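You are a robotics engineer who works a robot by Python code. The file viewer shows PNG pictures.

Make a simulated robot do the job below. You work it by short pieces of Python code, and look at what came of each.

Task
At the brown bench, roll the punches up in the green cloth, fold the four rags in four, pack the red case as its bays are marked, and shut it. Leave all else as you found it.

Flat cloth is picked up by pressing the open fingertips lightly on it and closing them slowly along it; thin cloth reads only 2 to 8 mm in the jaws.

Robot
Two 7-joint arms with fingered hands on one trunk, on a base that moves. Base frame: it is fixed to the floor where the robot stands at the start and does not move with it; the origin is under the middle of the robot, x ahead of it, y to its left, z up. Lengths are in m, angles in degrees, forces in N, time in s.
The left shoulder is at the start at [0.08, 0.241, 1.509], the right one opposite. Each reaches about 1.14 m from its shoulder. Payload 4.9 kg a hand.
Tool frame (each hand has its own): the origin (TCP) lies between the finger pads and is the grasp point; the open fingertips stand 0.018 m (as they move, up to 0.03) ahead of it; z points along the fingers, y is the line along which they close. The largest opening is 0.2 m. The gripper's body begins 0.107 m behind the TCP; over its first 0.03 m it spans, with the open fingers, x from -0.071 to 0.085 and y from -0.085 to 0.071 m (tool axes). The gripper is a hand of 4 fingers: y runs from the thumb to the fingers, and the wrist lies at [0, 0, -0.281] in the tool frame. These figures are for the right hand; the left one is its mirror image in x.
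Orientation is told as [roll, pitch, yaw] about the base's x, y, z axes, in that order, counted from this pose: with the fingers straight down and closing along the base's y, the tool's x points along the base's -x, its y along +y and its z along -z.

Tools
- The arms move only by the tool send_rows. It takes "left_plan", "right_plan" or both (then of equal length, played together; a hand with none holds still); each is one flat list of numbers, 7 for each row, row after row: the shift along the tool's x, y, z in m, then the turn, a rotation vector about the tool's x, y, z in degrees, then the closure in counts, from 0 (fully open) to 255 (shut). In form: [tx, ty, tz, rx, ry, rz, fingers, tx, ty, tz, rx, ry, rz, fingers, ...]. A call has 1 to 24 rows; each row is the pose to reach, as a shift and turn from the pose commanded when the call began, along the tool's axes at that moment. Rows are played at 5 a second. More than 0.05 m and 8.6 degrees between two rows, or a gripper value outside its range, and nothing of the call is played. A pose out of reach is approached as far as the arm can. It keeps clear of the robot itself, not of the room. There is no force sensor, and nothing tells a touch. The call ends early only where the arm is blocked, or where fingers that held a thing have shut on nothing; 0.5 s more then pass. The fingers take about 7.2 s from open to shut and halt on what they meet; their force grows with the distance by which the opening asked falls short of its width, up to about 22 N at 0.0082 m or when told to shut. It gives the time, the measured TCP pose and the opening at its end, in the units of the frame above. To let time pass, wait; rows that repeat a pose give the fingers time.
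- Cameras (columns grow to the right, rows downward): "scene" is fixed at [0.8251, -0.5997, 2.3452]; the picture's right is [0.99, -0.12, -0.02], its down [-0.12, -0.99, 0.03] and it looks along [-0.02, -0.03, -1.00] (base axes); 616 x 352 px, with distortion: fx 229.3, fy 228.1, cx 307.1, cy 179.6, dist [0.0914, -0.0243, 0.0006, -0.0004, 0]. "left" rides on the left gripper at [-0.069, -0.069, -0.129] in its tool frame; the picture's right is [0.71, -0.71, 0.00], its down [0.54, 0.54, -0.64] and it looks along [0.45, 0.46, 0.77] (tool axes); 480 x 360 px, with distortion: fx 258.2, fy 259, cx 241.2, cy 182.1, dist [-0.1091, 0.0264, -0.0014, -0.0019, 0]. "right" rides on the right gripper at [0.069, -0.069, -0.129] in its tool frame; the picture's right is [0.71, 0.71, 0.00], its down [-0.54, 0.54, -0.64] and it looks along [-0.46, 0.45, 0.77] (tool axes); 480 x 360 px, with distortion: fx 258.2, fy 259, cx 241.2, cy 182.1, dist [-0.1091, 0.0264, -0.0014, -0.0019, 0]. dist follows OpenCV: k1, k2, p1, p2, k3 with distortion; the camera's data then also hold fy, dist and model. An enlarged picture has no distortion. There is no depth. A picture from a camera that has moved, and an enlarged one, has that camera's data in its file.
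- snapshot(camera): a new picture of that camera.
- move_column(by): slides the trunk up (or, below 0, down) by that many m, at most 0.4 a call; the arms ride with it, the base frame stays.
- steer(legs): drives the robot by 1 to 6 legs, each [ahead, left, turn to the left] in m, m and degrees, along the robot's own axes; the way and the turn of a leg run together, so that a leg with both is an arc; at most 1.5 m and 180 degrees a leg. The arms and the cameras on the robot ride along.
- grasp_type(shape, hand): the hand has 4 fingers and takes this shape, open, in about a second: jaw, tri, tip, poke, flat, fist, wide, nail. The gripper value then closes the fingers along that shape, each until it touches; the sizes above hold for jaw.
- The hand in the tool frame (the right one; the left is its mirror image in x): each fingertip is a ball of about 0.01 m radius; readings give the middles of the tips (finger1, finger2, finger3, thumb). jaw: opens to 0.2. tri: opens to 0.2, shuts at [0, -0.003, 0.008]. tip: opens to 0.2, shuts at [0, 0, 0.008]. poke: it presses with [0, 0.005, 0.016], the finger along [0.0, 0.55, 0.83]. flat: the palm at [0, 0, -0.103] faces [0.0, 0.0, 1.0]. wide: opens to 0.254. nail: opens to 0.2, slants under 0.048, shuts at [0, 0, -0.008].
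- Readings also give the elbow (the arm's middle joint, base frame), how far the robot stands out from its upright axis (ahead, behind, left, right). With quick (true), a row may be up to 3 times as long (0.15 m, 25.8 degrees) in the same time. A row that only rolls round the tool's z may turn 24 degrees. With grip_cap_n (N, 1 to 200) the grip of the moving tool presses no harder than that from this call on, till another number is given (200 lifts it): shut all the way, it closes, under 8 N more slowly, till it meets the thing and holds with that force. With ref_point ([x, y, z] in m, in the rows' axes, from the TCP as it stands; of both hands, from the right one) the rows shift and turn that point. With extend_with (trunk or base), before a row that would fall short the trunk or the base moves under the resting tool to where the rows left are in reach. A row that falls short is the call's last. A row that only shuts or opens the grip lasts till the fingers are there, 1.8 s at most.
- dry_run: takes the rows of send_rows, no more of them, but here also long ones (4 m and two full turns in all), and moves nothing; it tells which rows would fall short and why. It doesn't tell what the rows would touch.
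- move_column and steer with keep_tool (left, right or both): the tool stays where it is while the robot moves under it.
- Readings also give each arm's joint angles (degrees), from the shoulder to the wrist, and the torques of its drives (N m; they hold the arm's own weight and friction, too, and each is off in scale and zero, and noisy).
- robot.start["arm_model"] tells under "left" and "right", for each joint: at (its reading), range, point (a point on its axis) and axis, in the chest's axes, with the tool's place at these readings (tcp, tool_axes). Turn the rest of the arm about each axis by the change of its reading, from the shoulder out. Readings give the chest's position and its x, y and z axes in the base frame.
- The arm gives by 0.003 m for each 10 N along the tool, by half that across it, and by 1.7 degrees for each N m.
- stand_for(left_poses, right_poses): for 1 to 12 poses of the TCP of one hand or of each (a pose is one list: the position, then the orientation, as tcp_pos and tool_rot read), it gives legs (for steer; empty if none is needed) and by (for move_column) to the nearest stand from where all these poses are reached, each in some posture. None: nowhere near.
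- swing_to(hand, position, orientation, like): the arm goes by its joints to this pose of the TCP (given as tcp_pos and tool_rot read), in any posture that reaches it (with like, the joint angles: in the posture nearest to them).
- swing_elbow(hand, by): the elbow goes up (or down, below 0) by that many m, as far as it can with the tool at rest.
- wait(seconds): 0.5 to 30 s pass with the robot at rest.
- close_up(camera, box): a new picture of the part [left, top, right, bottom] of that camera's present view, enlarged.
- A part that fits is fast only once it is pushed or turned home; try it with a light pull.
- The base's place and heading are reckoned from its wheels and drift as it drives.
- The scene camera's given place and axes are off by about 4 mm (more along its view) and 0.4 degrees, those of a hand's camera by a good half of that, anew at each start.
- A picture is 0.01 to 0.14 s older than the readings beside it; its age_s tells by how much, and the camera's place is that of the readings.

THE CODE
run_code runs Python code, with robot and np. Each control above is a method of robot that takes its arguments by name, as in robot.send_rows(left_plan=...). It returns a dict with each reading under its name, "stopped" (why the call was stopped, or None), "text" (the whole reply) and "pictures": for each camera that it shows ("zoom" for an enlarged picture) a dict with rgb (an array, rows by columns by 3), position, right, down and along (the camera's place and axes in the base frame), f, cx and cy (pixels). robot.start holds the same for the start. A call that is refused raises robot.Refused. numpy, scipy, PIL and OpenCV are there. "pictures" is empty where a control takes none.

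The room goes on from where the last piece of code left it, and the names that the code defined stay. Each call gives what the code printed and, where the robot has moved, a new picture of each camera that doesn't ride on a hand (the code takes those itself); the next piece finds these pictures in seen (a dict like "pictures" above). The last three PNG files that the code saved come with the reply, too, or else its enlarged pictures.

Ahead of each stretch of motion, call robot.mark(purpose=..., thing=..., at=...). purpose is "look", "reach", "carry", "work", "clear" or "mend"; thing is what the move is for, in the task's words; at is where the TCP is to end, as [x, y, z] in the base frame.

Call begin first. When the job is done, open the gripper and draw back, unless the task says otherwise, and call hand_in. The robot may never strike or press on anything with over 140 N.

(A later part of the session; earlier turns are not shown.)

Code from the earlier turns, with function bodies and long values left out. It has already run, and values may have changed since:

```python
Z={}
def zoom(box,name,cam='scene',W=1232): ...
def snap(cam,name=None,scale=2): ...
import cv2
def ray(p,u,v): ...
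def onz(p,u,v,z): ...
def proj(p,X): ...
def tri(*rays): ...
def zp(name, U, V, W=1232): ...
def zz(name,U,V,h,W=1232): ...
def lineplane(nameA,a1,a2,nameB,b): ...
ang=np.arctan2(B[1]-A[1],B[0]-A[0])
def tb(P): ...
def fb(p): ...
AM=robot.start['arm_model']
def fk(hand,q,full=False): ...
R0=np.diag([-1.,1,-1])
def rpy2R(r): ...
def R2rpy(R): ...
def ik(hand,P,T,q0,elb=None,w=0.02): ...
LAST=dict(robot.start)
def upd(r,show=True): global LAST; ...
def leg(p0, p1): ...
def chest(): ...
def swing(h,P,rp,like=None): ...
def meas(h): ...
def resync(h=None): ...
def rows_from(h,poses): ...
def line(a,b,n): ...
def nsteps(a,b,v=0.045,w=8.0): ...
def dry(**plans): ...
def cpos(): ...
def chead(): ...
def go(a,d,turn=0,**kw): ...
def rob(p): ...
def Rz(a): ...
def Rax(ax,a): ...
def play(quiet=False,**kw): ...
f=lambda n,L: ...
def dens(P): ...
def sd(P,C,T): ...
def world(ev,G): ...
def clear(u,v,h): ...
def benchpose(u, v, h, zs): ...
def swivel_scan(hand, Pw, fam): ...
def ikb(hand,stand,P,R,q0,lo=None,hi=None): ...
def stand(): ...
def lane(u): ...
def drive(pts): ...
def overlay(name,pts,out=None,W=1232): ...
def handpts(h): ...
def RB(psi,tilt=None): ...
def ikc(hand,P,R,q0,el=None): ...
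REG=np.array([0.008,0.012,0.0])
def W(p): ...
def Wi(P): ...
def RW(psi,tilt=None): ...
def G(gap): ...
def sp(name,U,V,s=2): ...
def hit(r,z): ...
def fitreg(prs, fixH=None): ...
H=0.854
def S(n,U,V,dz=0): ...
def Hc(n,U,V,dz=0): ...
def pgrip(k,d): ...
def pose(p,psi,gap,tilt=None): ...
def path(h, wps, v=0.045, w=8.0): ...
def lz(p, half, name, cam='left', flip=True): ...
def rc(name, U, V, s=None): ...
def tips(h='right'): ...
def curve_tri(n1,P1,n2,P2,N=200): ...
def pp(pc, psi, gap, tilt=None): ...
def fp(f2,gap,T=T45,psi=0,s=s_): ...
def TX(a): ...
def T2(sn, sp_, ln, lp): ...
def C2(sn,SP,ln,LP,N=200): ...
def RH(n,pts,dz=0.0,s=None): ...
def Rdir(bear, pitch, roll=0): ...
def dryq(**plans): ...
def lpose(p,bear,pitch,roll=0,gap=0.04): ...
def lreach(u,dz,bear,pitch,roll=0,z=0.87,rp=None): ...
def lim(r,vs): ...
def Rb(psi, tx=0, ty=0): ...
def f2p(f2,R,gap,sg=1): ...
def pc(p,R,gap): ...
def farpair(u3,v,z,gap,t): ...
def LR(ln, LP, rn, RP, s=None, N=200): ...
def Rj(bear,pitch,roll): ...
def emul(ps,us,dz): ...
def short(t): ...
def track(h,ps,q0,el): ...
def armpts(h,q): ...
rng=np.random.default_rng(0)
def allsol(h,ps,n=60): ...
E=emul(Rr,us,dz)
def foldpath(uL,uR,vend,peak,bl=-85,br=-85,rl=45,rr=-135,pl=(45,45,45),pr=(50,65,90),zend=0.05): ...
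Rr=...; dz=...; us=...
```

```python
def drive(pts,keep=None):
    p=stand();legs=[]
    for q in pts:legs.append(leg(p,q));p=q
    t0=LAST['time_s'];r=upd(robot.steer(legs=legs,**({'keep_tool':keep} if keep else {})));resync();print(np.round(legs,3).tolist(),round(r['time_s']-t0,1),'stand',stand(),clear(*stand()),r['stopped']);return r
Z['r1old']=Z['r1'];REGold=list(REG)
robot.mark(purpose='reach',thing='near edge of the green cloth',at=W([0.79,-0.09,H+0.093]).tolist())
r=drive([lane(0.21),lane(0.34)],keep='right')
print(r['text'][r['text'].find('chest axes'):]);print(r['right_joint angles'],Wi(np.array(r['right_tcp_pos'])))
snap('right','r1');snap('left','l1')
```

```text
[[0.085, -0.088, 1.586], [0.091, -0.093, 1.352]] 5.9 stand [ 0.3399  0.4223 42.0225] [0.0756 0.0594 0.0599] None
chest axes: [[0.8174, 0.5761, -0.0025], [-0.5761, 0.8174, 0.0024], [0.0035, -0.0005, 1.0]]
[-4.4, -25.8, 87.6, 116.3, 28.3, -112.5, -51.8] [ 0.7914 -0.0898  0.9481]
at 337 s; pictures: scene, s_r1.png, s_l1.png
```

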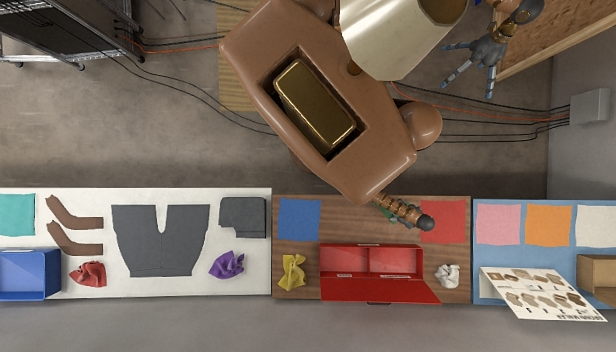

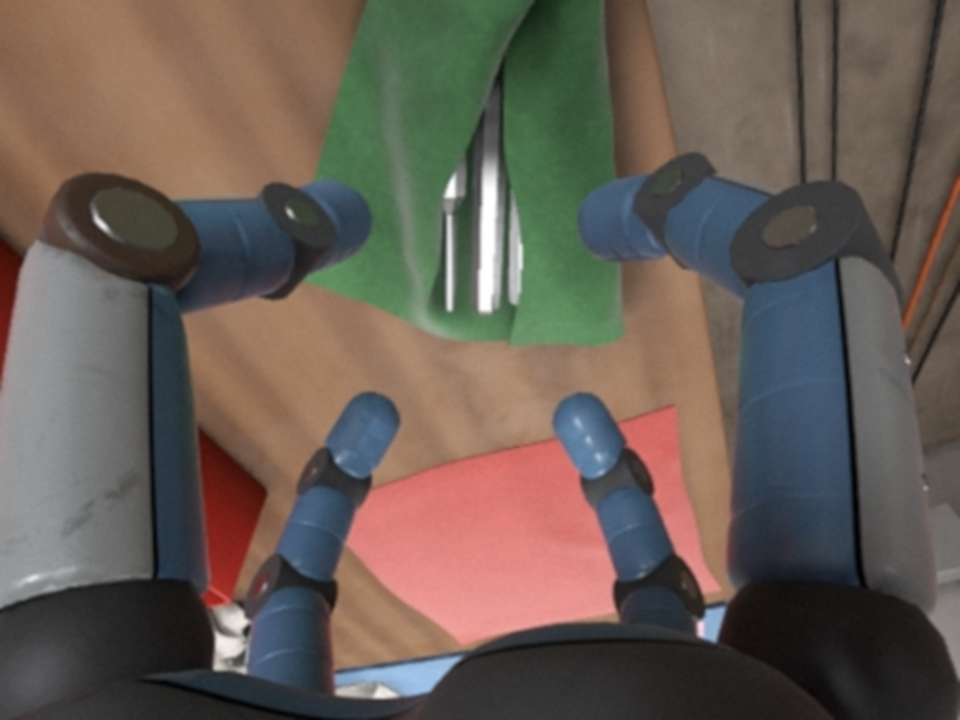

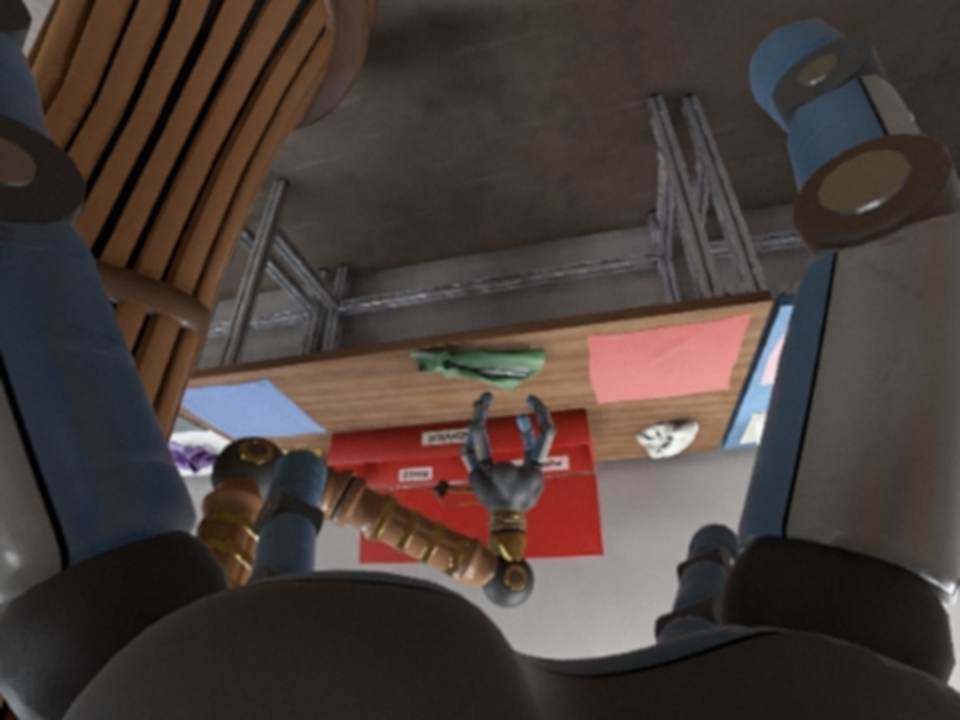

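```python
def match(n0,n1,pts,s=2,w=14,srch=12):
    A=cv2.resize(Z[n0]['rgb'],None,fx=s,fy=s,interpolation=cv2.INTER_CUBIC);B=cv2.resize(Z[n1]['rgb'],None,fx=s,fy=s,interpolation=cv2.INTER_CUBIC);out=[]
    for x,y in pts:
        t=A[y-w:y+w+1,x-w:x+w+1];m=cv2.matchTemplate(B[y-w-srch:y+w+srch+1,x-w-srch:x+w+srch+1],t,cv2.TM_CCOEFF_NORMED);j=np.unravel_index(m.argmax(),m.shape);out.append((x+j[1]-srch,y+j[0]-srch))
    return out
P0=[(446,312),(482,312),(507,345),(620,335),(674,406),(719,594),(444,205),(262,492)]
P1=match('r1old','r1',P0)
d=[]
for a,b in zip(P0,P1):
    x0=Wi(hit(rc('r1old',*a,2),H+0.003));x1=Wi(hit(rc('r1',*b,2),H+0.003));d.append(x1-x0);print(a,b,x0[:2].round(3),((x1-x0)[:2]*1000).round(1))
print(Wi(np.array(LAST['right_elbow'])),Wi(np.array(LAST['left_elbow'])),Wi(np.array(LAST['left_tcp_pos'])))
```

```text
(446, 312) (np.int64(450), np.int64(310)) [ 0.829 -0.125] [0.6 2.1]
(482, 312) (np.int64(486), np.int64(310)) [ 0.836 -0.108] [0.6 2.2]
(507, 345) (np.int64(511), np.int64(344)) [ 0.86  -0.104] [1.3 2.1]
(620, 335) (np.int64(623), np.int64(334)) [ 0.877 -0.046] [1.1 1.8]
(674, 406) (np.int64(677), np.int64(404)) [ 0.942 -0.028] [0.6 2.4]
(719, 594) (np.int64(720), np.int64(592)) [ 1.212 -0.024] [0.5 2. ]
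(444, 205) (np.int64(449), np.int64(205)) [ 0.777 -0.102] [1.5 1.9]
(262, 492) (np.int64(266), np.int64(489)) [ 0.916 -0.312] [0.2 3.4]
[0.4526 0.1205 1.106 ] [0.5987 0.9063 1.465 ] [0.9283 0.595  1.242 ]
at 337 s; pictures: none, as the robot has not moved
```

```python
REG[0]+=0.0008;REG[1]+=0.0021
def Rg(*rots):
    # product of bench-frame rotations ('z',a),('x',a),('y',a) applied to the fingers-down pose
    R=np.eye(3)
    for ax,a in rots:R=R@Rax({'x':[1,0,0],'y':[0,1,0],'z':[0,0,1]}[ax],a)
    return Rz(REG[2])@Rz(np.degrees(ang))@R@R0
Rh=Rg(('z',-15),('y',33),('z',-90));e_=np.array([0.966,-0.259,0]);M=np.array([0.868,-0.0635,0.8635])
robot.mark(purpose='mend',thing='near flap of the green cloth',at=W([0.82,-0.05,0.90]).tolist())
p=path('right',[f2p(M+0.026*e_+[0,0,0.03],Rh,0.09),(f2p(M+0.022*e_,Rh,0.09),3),(f2p(M-0.016*e_,Rh,0.09),6)])
rest=[f2p(x,Rh,0.09) for x in ([0.854,-0.055,0.885],[0.857,-0.035,0.905],[0.865,0.0,0.90],[0.872,0.035,0.875],[0.875,0.06,0.865])]
t=dryq(right=p+rest);print(t)
if 'every row' in t[0]:
    play(right=p)
lz([0.82,-0.06,H+0.01],0.10,'L1','left');snap('right','r1')
```

```text
['every row is in reach', 'right fingertips at the last pose, as now bent (base frame): [[1.434, -0.689, 0.894], [1.456, -0.757, 0.864], [1.393, -0.79, 0.894], [1.371, -0.723, 0.924]]']
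right t 340.6 tcp [ 0.8301 -0.0433  0.8994] err [-0.2 -0.  -0.5] gap 0.0906 q [-41.6, -55.1, 75.0, 90.9, 64.2, -109.4, 18.9]
at 341 s; pictures: scene, z_L1.png, s_r1.png
```

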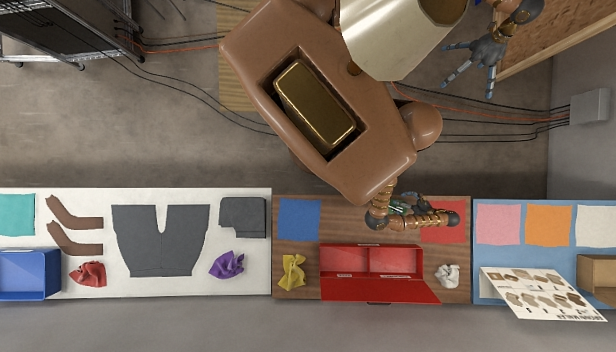

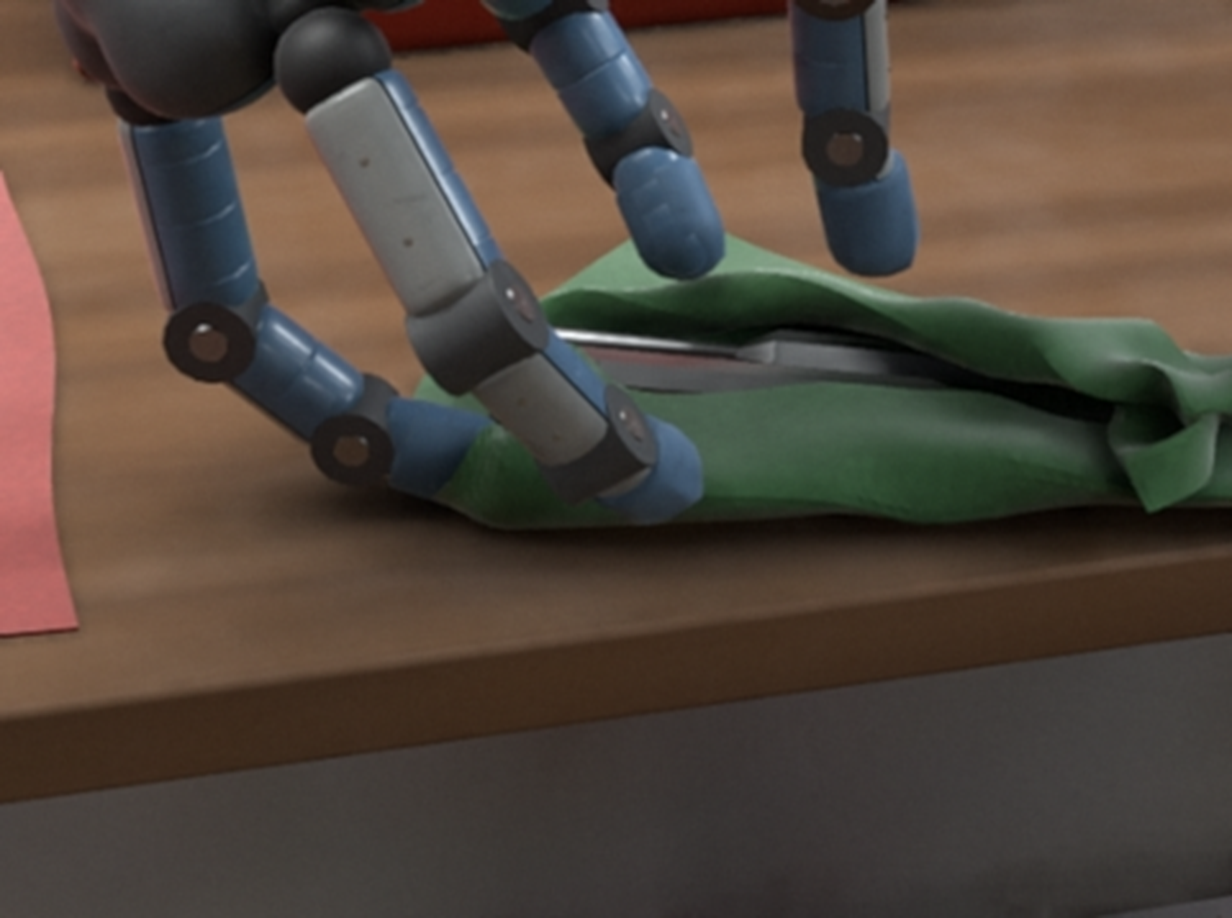

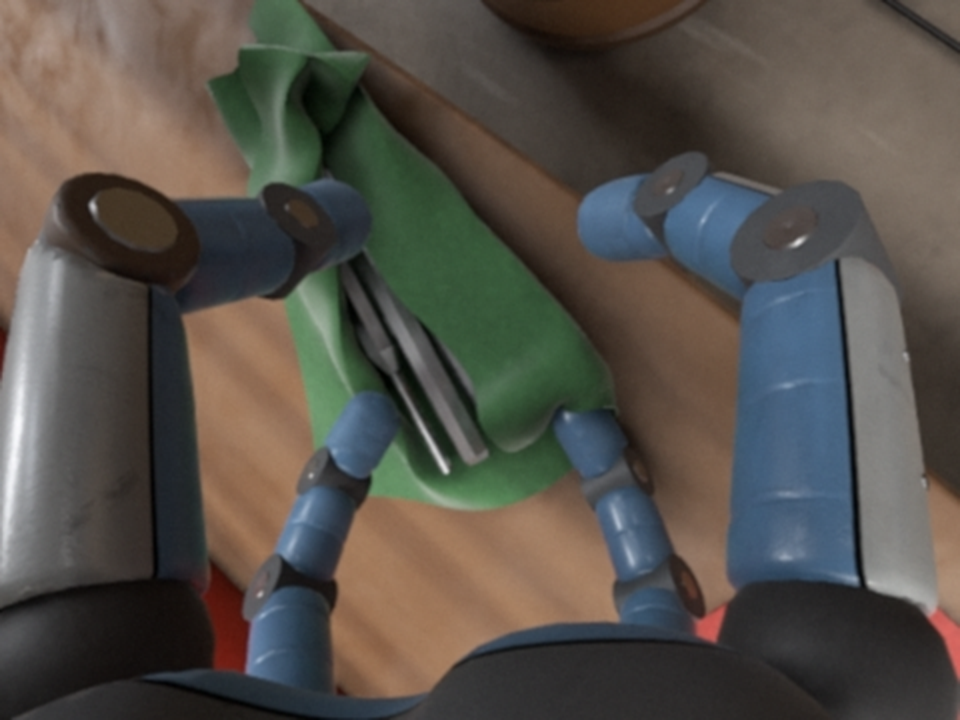

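```python
p=path('right',[(f2p([0.846,-0.056,0.880],Rh,0.09),3),(f2p([0.838,-0.04,0.903],Rh,0.09),3)])
play(right=p)
lz([0.80,-0.05,H+0.01],0.12,'L1','left');snap('right','r1')
```

```text
right t 342.6 tcp [ 0.816  -0.0234  0.939 ] err [ 0.3  0.5 -0.4] gap 0.0906 q [-38.3, -55.9, 75.2, 99.2, 66.1, -113.6, 23.2]
at 343 s; pictures: scene, z_L1.png, s_r1.png
```

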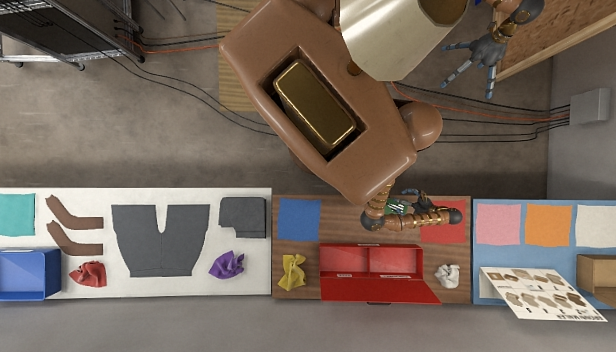

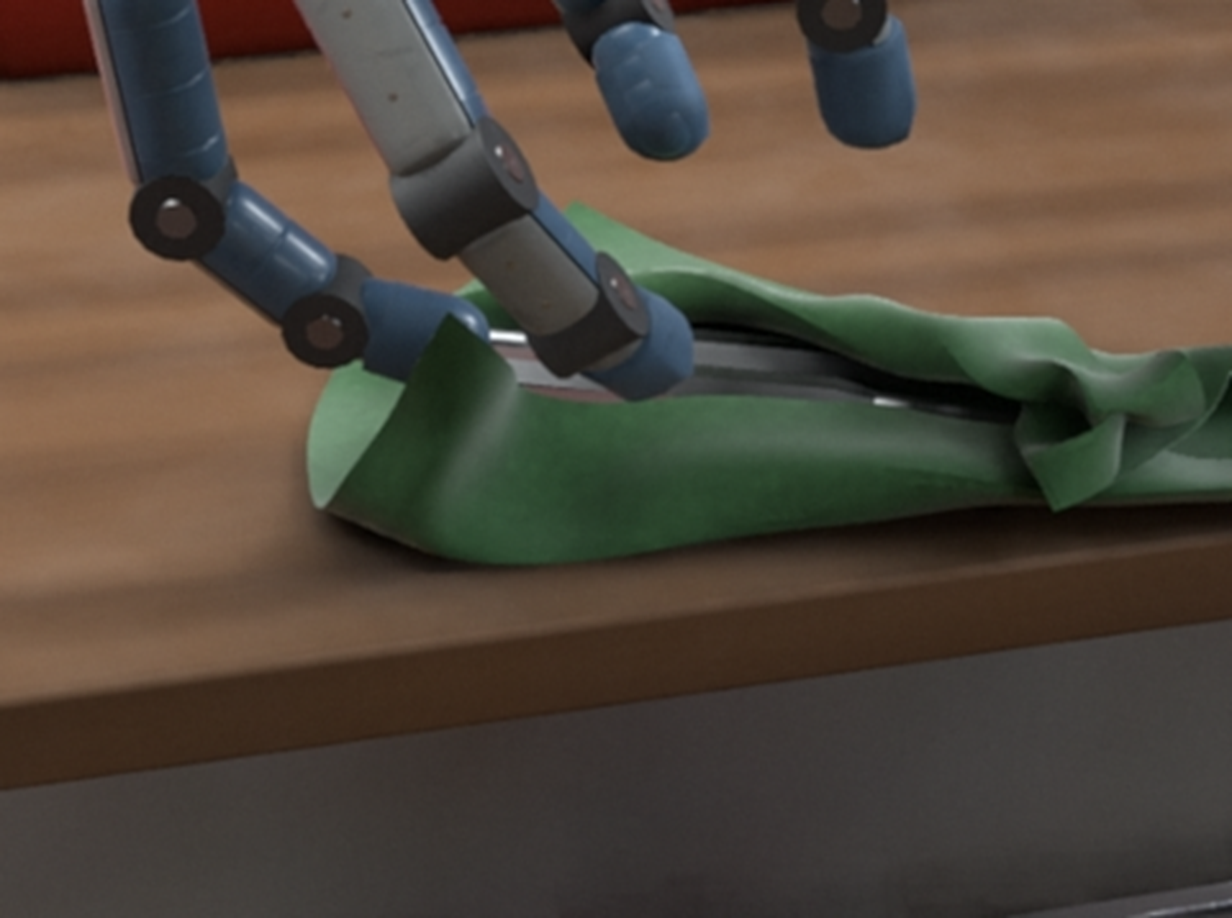

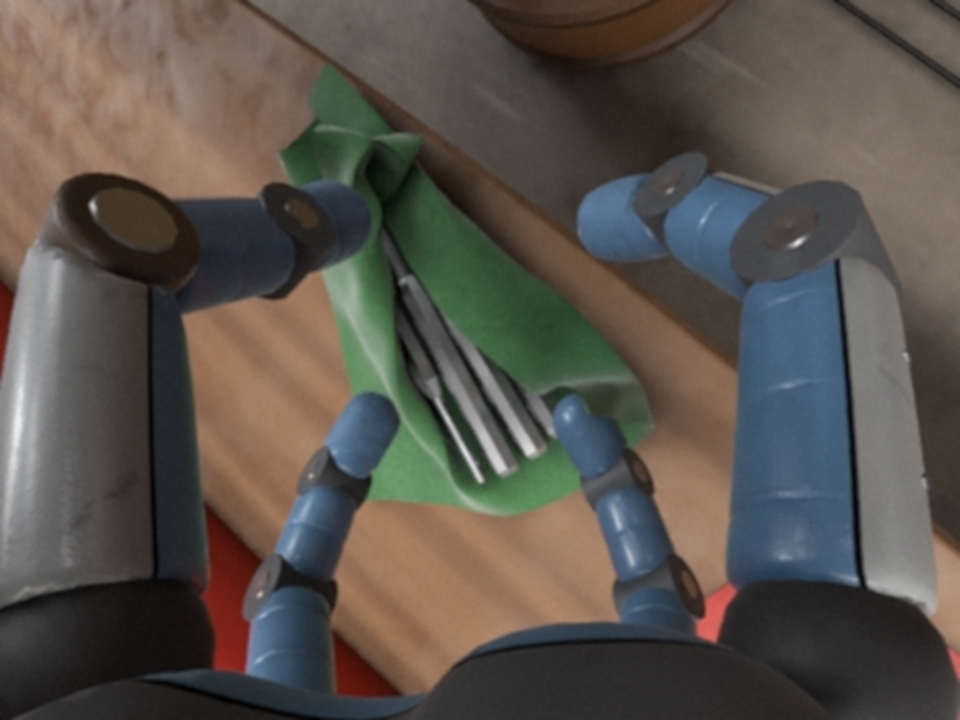

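```python
Rh2=Rg(('z',-8),('y',28),('z',-90))
p=path('right',[(f2p([0.830,-0.025,0.890],Rh,0.09),2),(f2p([0.822,-0.003,0.876],Rh2,0.09),3),(f2p([0.815,0.02,0.870],Rh2,0.09),3)])
print(short(dryq(right=p)))
play(right=p)
lz([0.78,-0.04,H+0.01],0.14,'L1','left');snap('right','r1')
```

```text
['every row is in reach']
right t 344.6 tcp [0.7892 0.0316 0.9022] err [ 0.5  0.  -0.4] gap 0.0906 q [-32.3, -53.9, 65.4, 108.9, 58.2, -108.4, 23.5]
at 345 s; pictures: scene, z_L1.png, s_r1.png
```

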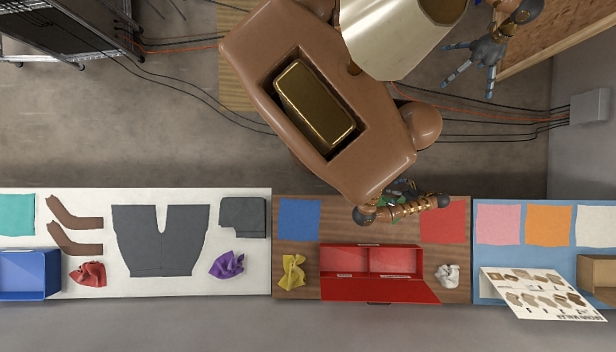

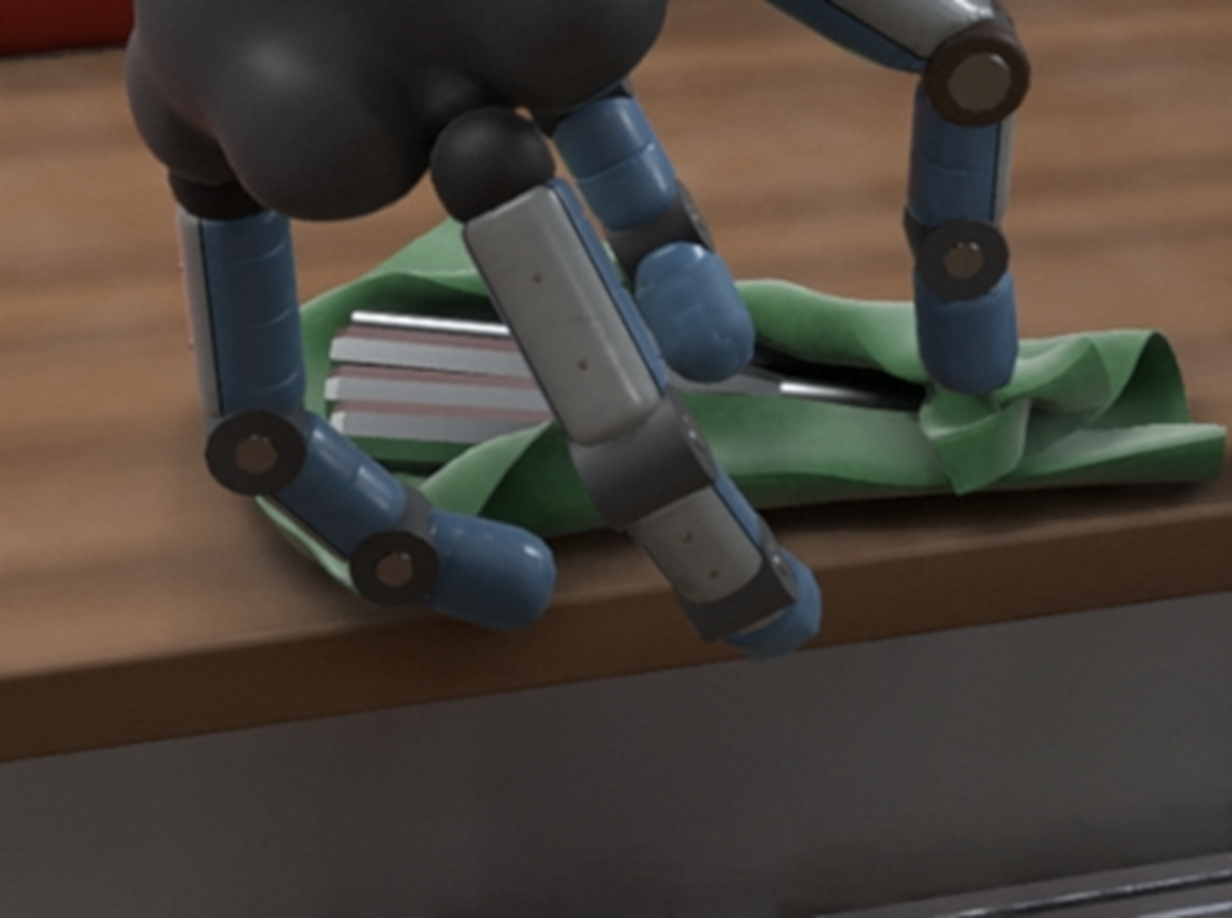

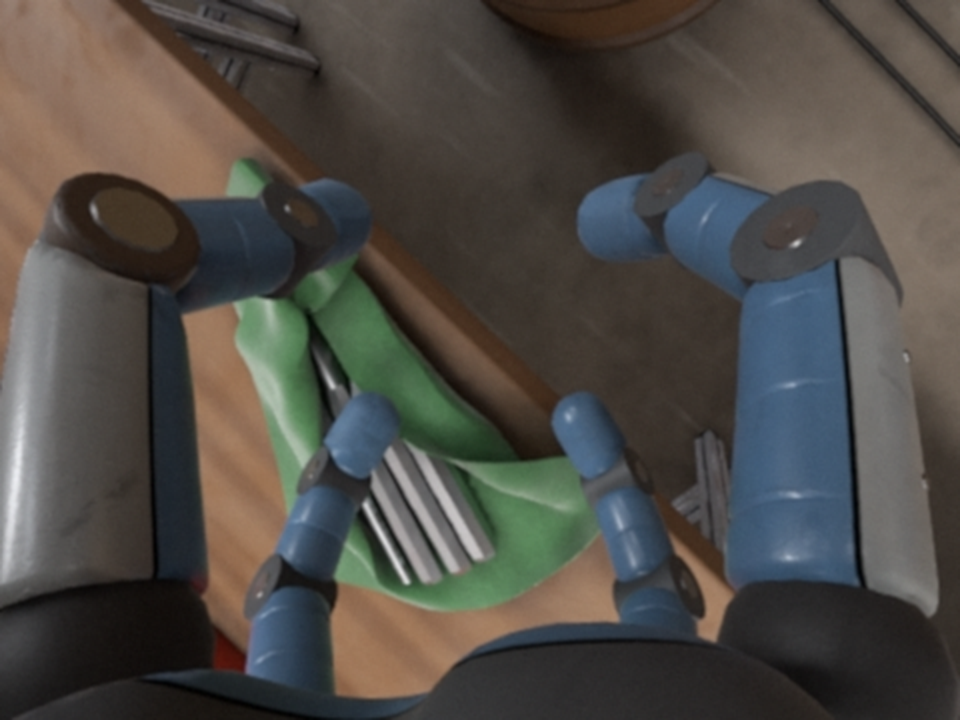

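```python
LR('L1',[(900,405),(680,395),(600,410),(555,423),(490,445),(420,485)],'r1',[(320,320),(350,385),(402,437),(440,456),(480,461)],s=2)
RH('r1',[(484,558,.007),(430,460,.007),(458,570,.007),(430,580,.007),(407,582,.007),(518,460,.005),(570,458,.005),(598,535,.002),(540,580,.002),(440,375,.008),(380,300,.008),(337,580,.002)],s=2);
```

```text
(320, 320) [ 0.7111 -0.0354  0.0148] 0.0001 [898. 405.]
(350, 385) [ 0.7383 -0.0525  0.0106] 0.0001 [765. 399.]
(402, 437) [ 0.7716 -0.048   0.0165] 0.0001 [633. 404.]
(440, 456) [ 0.789  -0.0377  0.0207] 0.0 [570. 419.]
(480, 461) [ 0.8006 -0.0181  0.0309] 0.0001 [539. 428.]
(484, 558, 0.007) [ 0.8393 -0.0741]
(430, 460, 0.007) [ 0.7878 -0.054 ]
(458, 570, 0.007) [ 0.8363 -0.0916]
(430, 580, 0.007) [ 0.8316 -0.1105]
(407, 582, 0.007) [ 0.8249 -0.1236]
(518, 460, 0.005) [ 0.8146 -0.0222]
(570, 458, 0.005) [ 0.8284 -0.0039]
(598, 535, 0.002) [ 0.8639 -0.0234]
(540, 580, 0.002) [ 0.8661 -0.0644]
(440, 375, 0.008) [ 0.7654 -0.017 ]
(380, 300, 0.008) [ 0.7256 -0.0113]
(337, 580, 0.002) [ 0.7996 -0.1702]
at 345 s; pictures: none, as the robot has not moved
```

```python
def tryp(p,h='right'):
    t=dryq(**{h:p if len(p)<=24 else p[::int(np.ceil(len(p)/24))]});ok='every row' in t[0]
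    if not ok:print(short(t),t[0])
    return ok
for tx in (-10,-5,0):
  Rh3=Rg(('z',-18),('x',tx),('y',34),('z',-90))
  p=path('right',[(f2p([0.83,0.005,0.90],Rh2,0.09),2),(f2p([0.828,-0.045,0.895],Rh3,0.09),2),(f2p([0.820,-0.046,0.865],Rh3,0.09),3),(f2p([0.772,-0.027,0.8645],Rh3,0.09),5),(f2p([0.762,-0.022,0.882],Rh3,0.09),3),(f2p([0.756,-0.002,0.882],Rh3,0.09),2),(f2p([0.752,0.022,0.872],Rh3,0.09),3)])
  if tryp(p):
    print(tx);play(right=p);break
lz([0.76,-0.04,H+0.01],0.14,'L1','left');snap('right','r1')
```

```text
-10
right t 348.9 tcp [0.734  0.0463 0.9073] err [ 1.1  0.2 -1.2] gap 0.0906 q [-30.6, -55.6, 59.7, 111.9, 59.4, -112.4, 40.5]
at 349 s; pictures: scene, z_L1.png, s_r1.png
```

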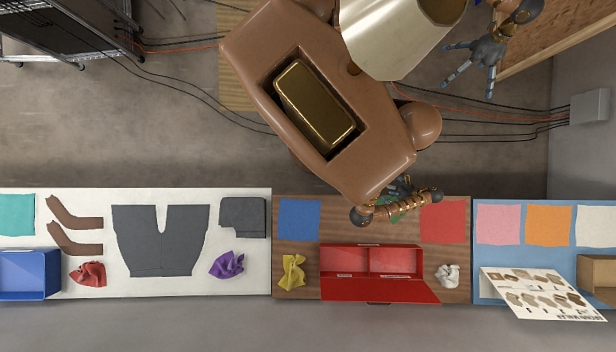

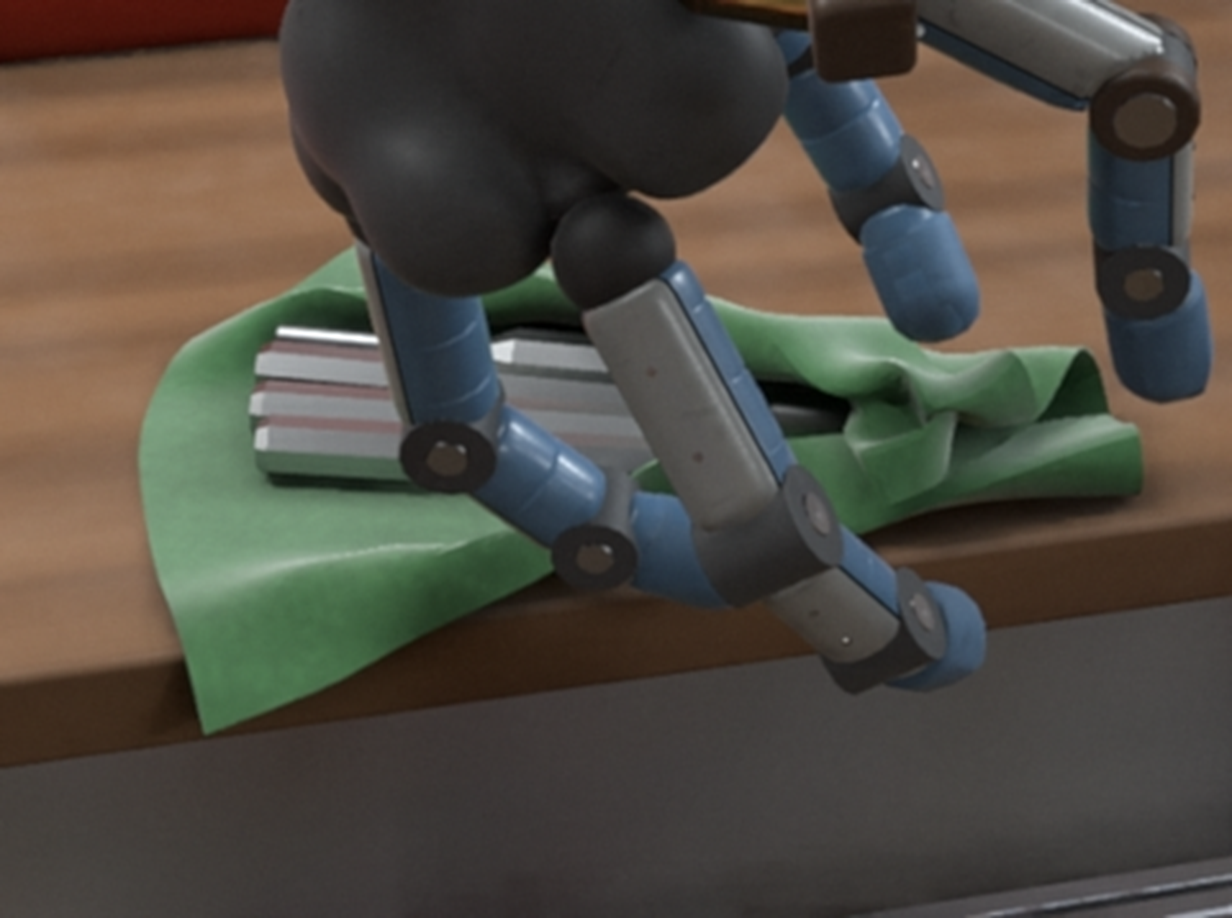

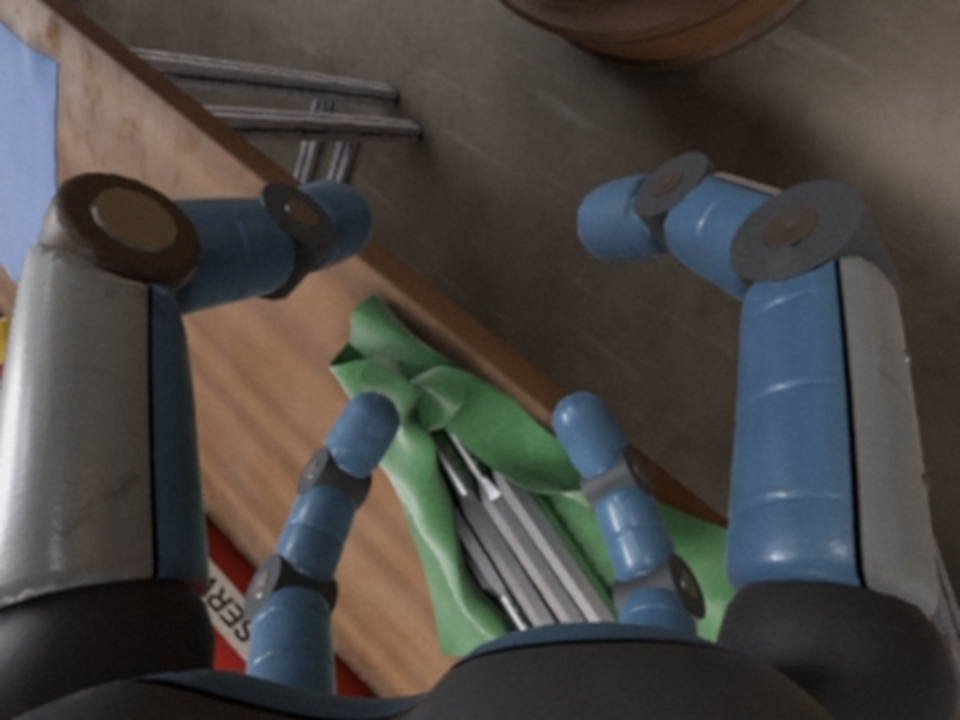

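```python
LR('L1',[(845,430),(780,440),(700,455),(650,465),(635,480),(520,535)],'r1',[(445,430),(480,462),(540,492),(575,494)],s=2)
RH('r1',[(492,482,.007),(560,560,.007),(605,615,.007),(455,445,.007),(372,297,.005),(335,365,.015)],s=2);
zoom([150,130,330,265],'r2','right')
```

```text
(445, 430) [ 0.7078 -0.0383  0.0097] 0.0001 [831. 432.]
(480, 462) [ 0.7295 -0.0423  0.0061] 0.0 [737. 448.]
(540, 492) [ 0.7598 -0.0317  0.0064] 0.0 [624. 485.]
(575, 494) [ 0.7709 -0.0104  0.0174] 0.0 [600. 497.]
(492, 482, 0.007) [ 0.7398 -0.046 ]
(560, 560, 0.007) [ 0.787 -0.055]
(605, 615, 0.007) [ 0.8194 -0.0629]
(455, 445, 0.007) [ 0.7151 -0.0439]
(372, 297, 0.005) [ 0.6418 -0.0096]
(335, 365, 0.015) [ 0.6418 -0.0503]
r2 {'f': 671.4, 'cx': 242.5, 'cy': 137.3} (358, 480, 3)
at 349 s; pictures: z_r2.png
```

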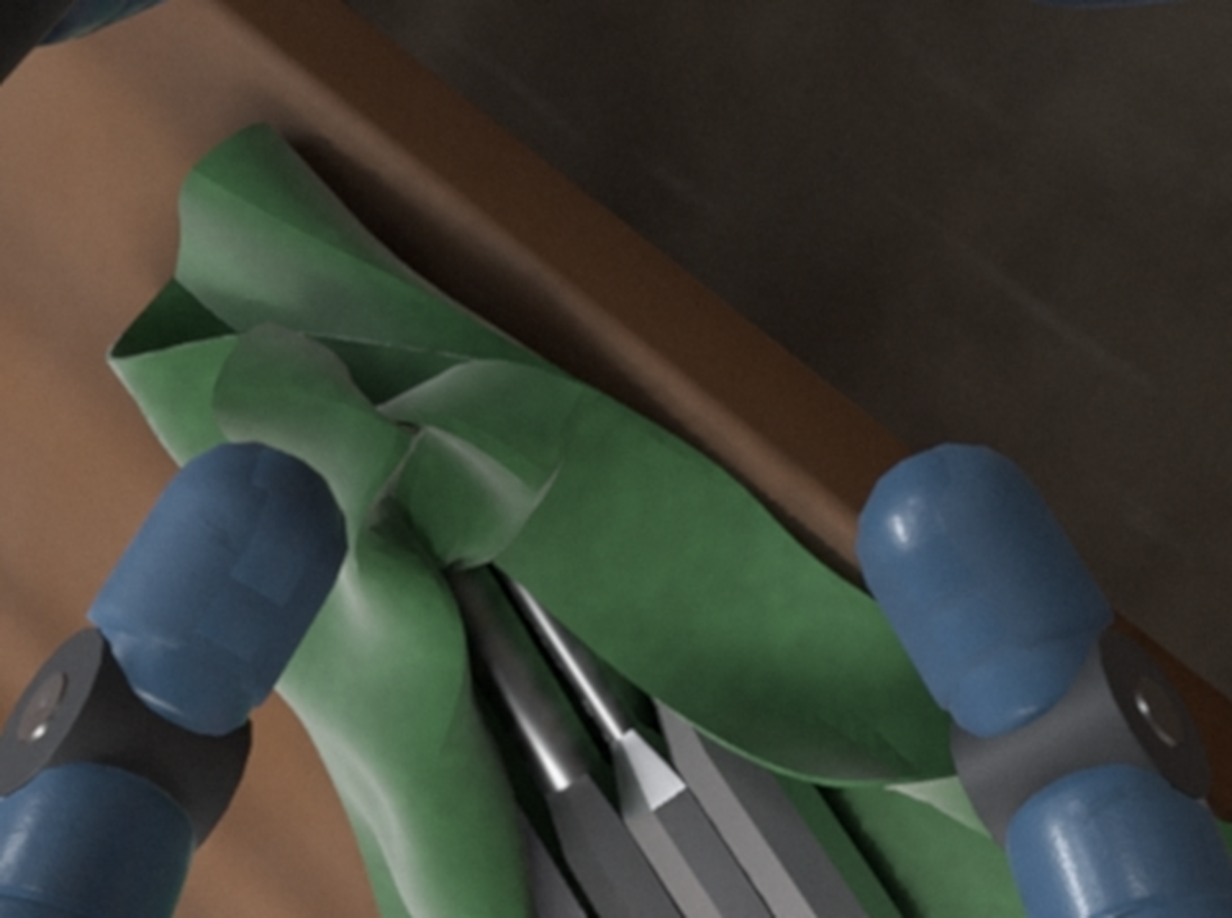

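```python
p=path('right',[(f2p([0.785,0.005,0.892],Rh3,0.09),2),(f2p([0.800,-0.028,0.885],Rh3,0.09),2),(f2p([0.797,-0.029,0.8645],Rh3,0.09),2),(f2p([0.735,-0.013,0.864],Rh3,0.09),6),(f2p([0.718,-0.012,0.884],Rh3,0.09),3),(f2p([0.708,0.006,0.884],Rh3,0.09),2),(f2p([0.703,0.032,0.870],Rh3,0.09),3)])
if tryp(p):play(right=p)
lz([0.75,-0.04,H+0.01],0.15,'L1','left');snap('right','r1')
```

```text
right t 353.4 tcp [0.6847 0.0563 0.9056] err [ 0.9  0.3 -0.9] gap 0.0906 q [-24.0, -57.5, 53.9, 117.0, 57.4, -110.9, 40.8]
at 353 s; pictures: scene, z_L1.png, s_r1.png
```

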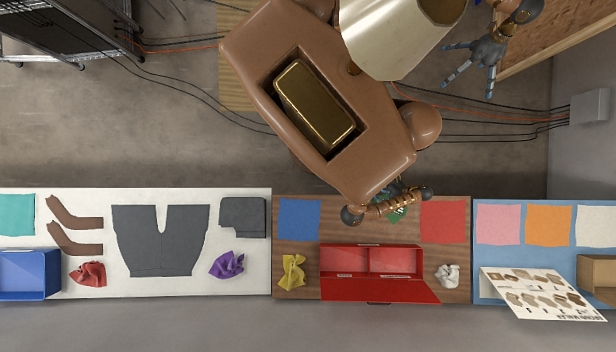

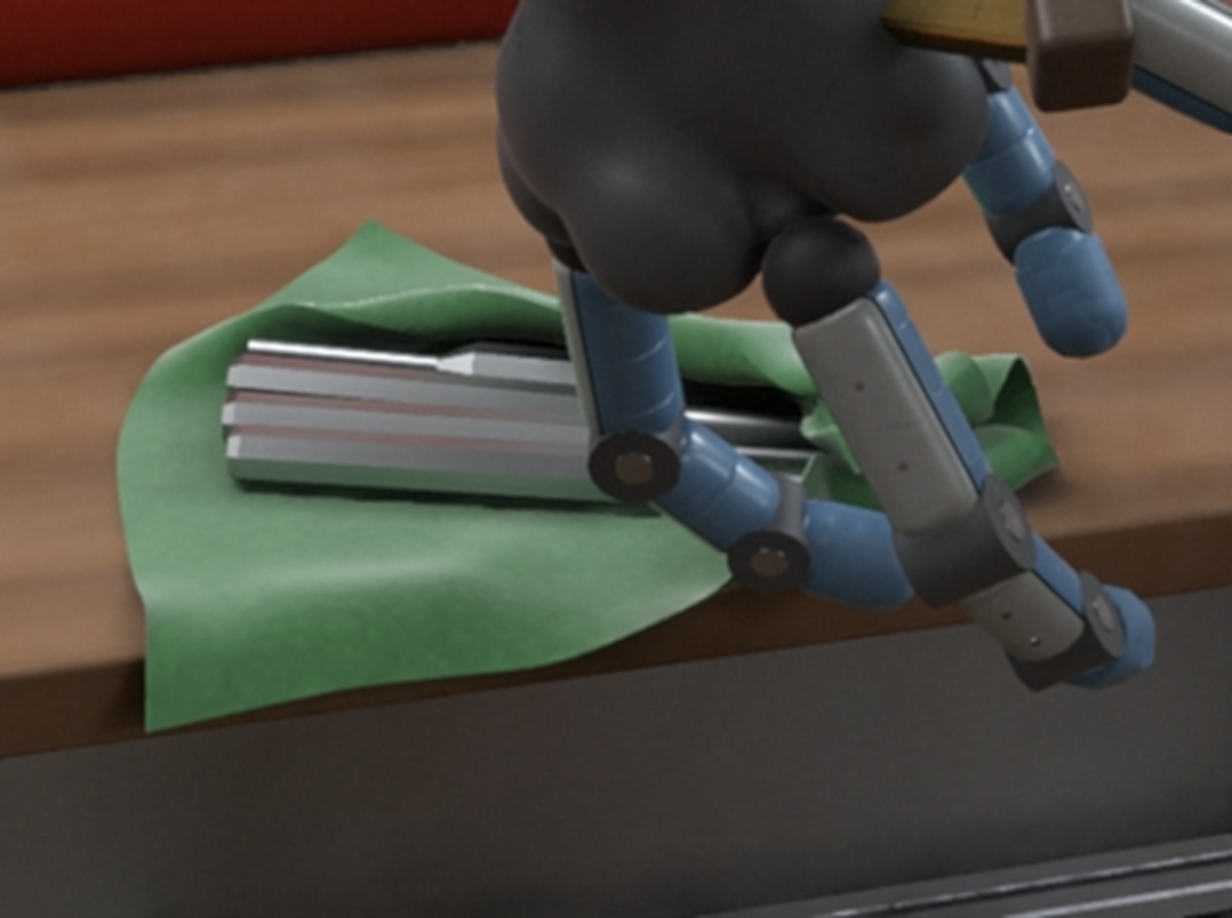

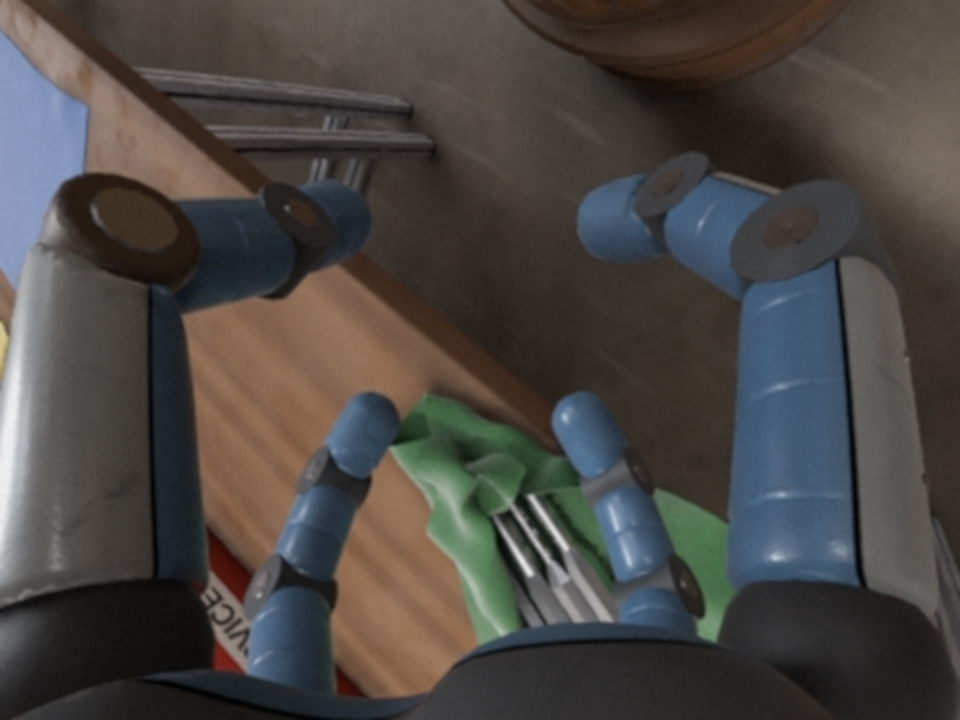

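```python
def nearpair(m,gap,th,t):
    a=(gap/2+0.0095)/np.sqrt(2);R=Rg(('z',th),('x',t),('z',-45));n=Rz(th)@Rax([1,0,0],t)@[0,1,0]
    return pc(np.array(m)-a*n,R,gap)
robot.mark(purpose='work',thing='punches',at=W([0.778,-0.105,0.89]).tolist())
for t in (-35,-30,-25):
  p=path('right',[(f2p([0.74,0.03,0.905],Rh3,0.09),2),nearpair([0.775,-0.018,0.895],0.083,-14,t),(nearpair([0.778,-0.022,0.864],0.083,-14,t),3),(nearpair([0.777,-0.05,0.864],0.083,-6,t),6)])
  if tryp(p+[nearpair([0.777,-0.08,0.864],0.083,0,t)]):
    print(t);play(right=p);break
lz([0.75,-0.06,H+0.01],0.15,'L1','left');snap('right','r1')
```

```text
-35
right t 357.6 tcp [ 0.7933 -0.0687  0.8904] err [ 1.3  0.6 -0.8] gap 0.0837 q [-22.5, -59.0, 45.8, 121.1, 10.0, -94.9, -11.2]
at 358 s; pictures: scene, z_L1.png, s_r1.png
```

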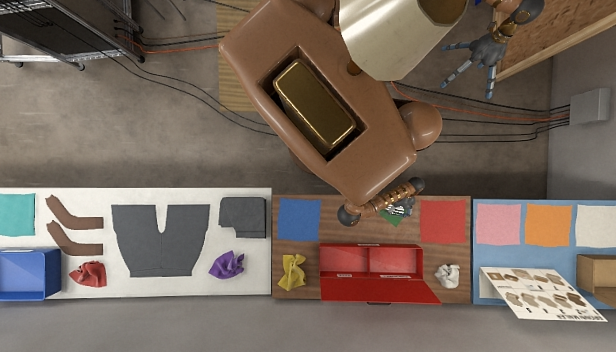

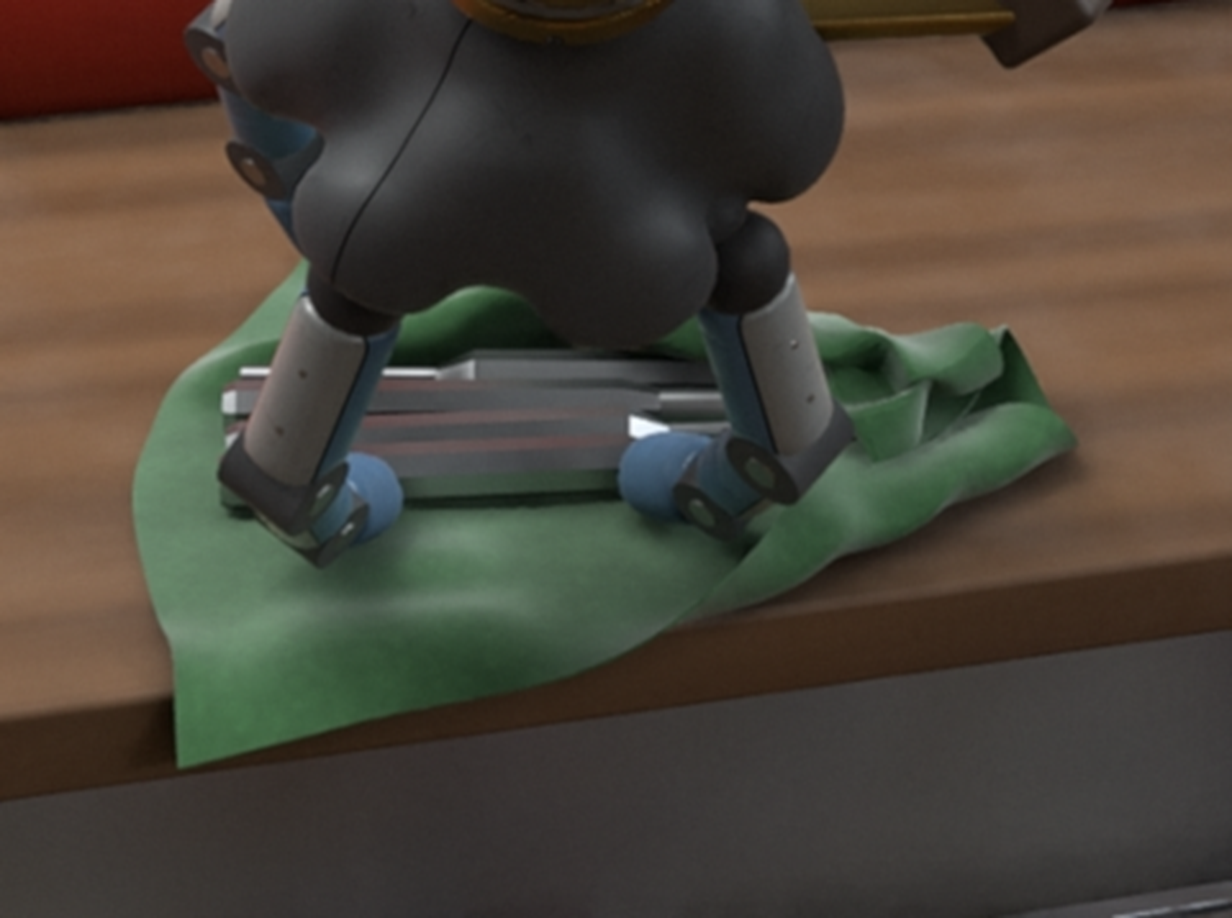

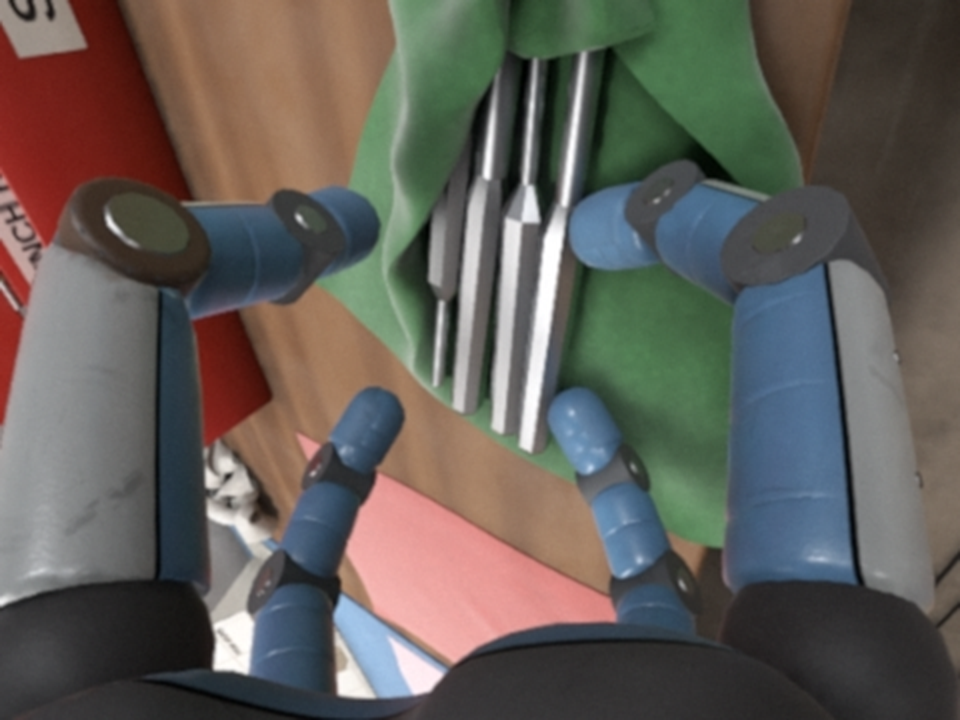

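```python
RH('r1',[(533,445,.007),(560,225,.007),(593,52,.007),(436,385,.007),(442,290,.007),(462,140,.007),(320,283,.001),(750,10,.008),(800,170,.003),(700,150,.012),(610,50,.01)],s=2);
for p in [(1075,445,0.005),(1003,328,0.02),(860,545,0.003),(680,622,0.002),(180,768,-0.02)]:print(p,Wi(zz('L1',p[0],p[1],H+p[2])).round(4))
lz([0.68,-0.05,H+0.01],0.07,'L2','left')
```

```text
(533, 445, 0.007) [ 0.8452 -0.0754]
(560, 225, 0.007) [ 0.7444 -0.0621]
(593, 52, 0.007) [ 0.6972 -0.052 ]
(436, 385, 0.007) [ 0.832  -0.1273]
(442, 290, 0.007) [ 0.7792 -0.1145]
(462, 140, 0.007) [ 0.7214 -0.0965]
(320, 283, 0.001) [ 0.7986 -0.2041]
(750, 10, 0.008) [ 0.689  -0.0158]
(800, 170, 0.003) [ 0.7219 -0.0001]
(700, 150, 0.012) [ 0.7175 -0.0219]
(610, 50, 0.01) [ 0.6965 -0.0462]
(1075, 445, 0.005) [ 0.6339 -0.045   0.859 ]
(1003, 328, 0.02) [ 0.6407 -0.0817  0.874 ]
(860, 545, 0.003) [ 0.7   -0.015  0.857]
(680, 622, 0.002) [0.7507 0.0063 0.856 ]
(180, 768, -0.02) [0.8686 0.0057 0.834 ]
at 358 s; pictures: z_L2.png
```

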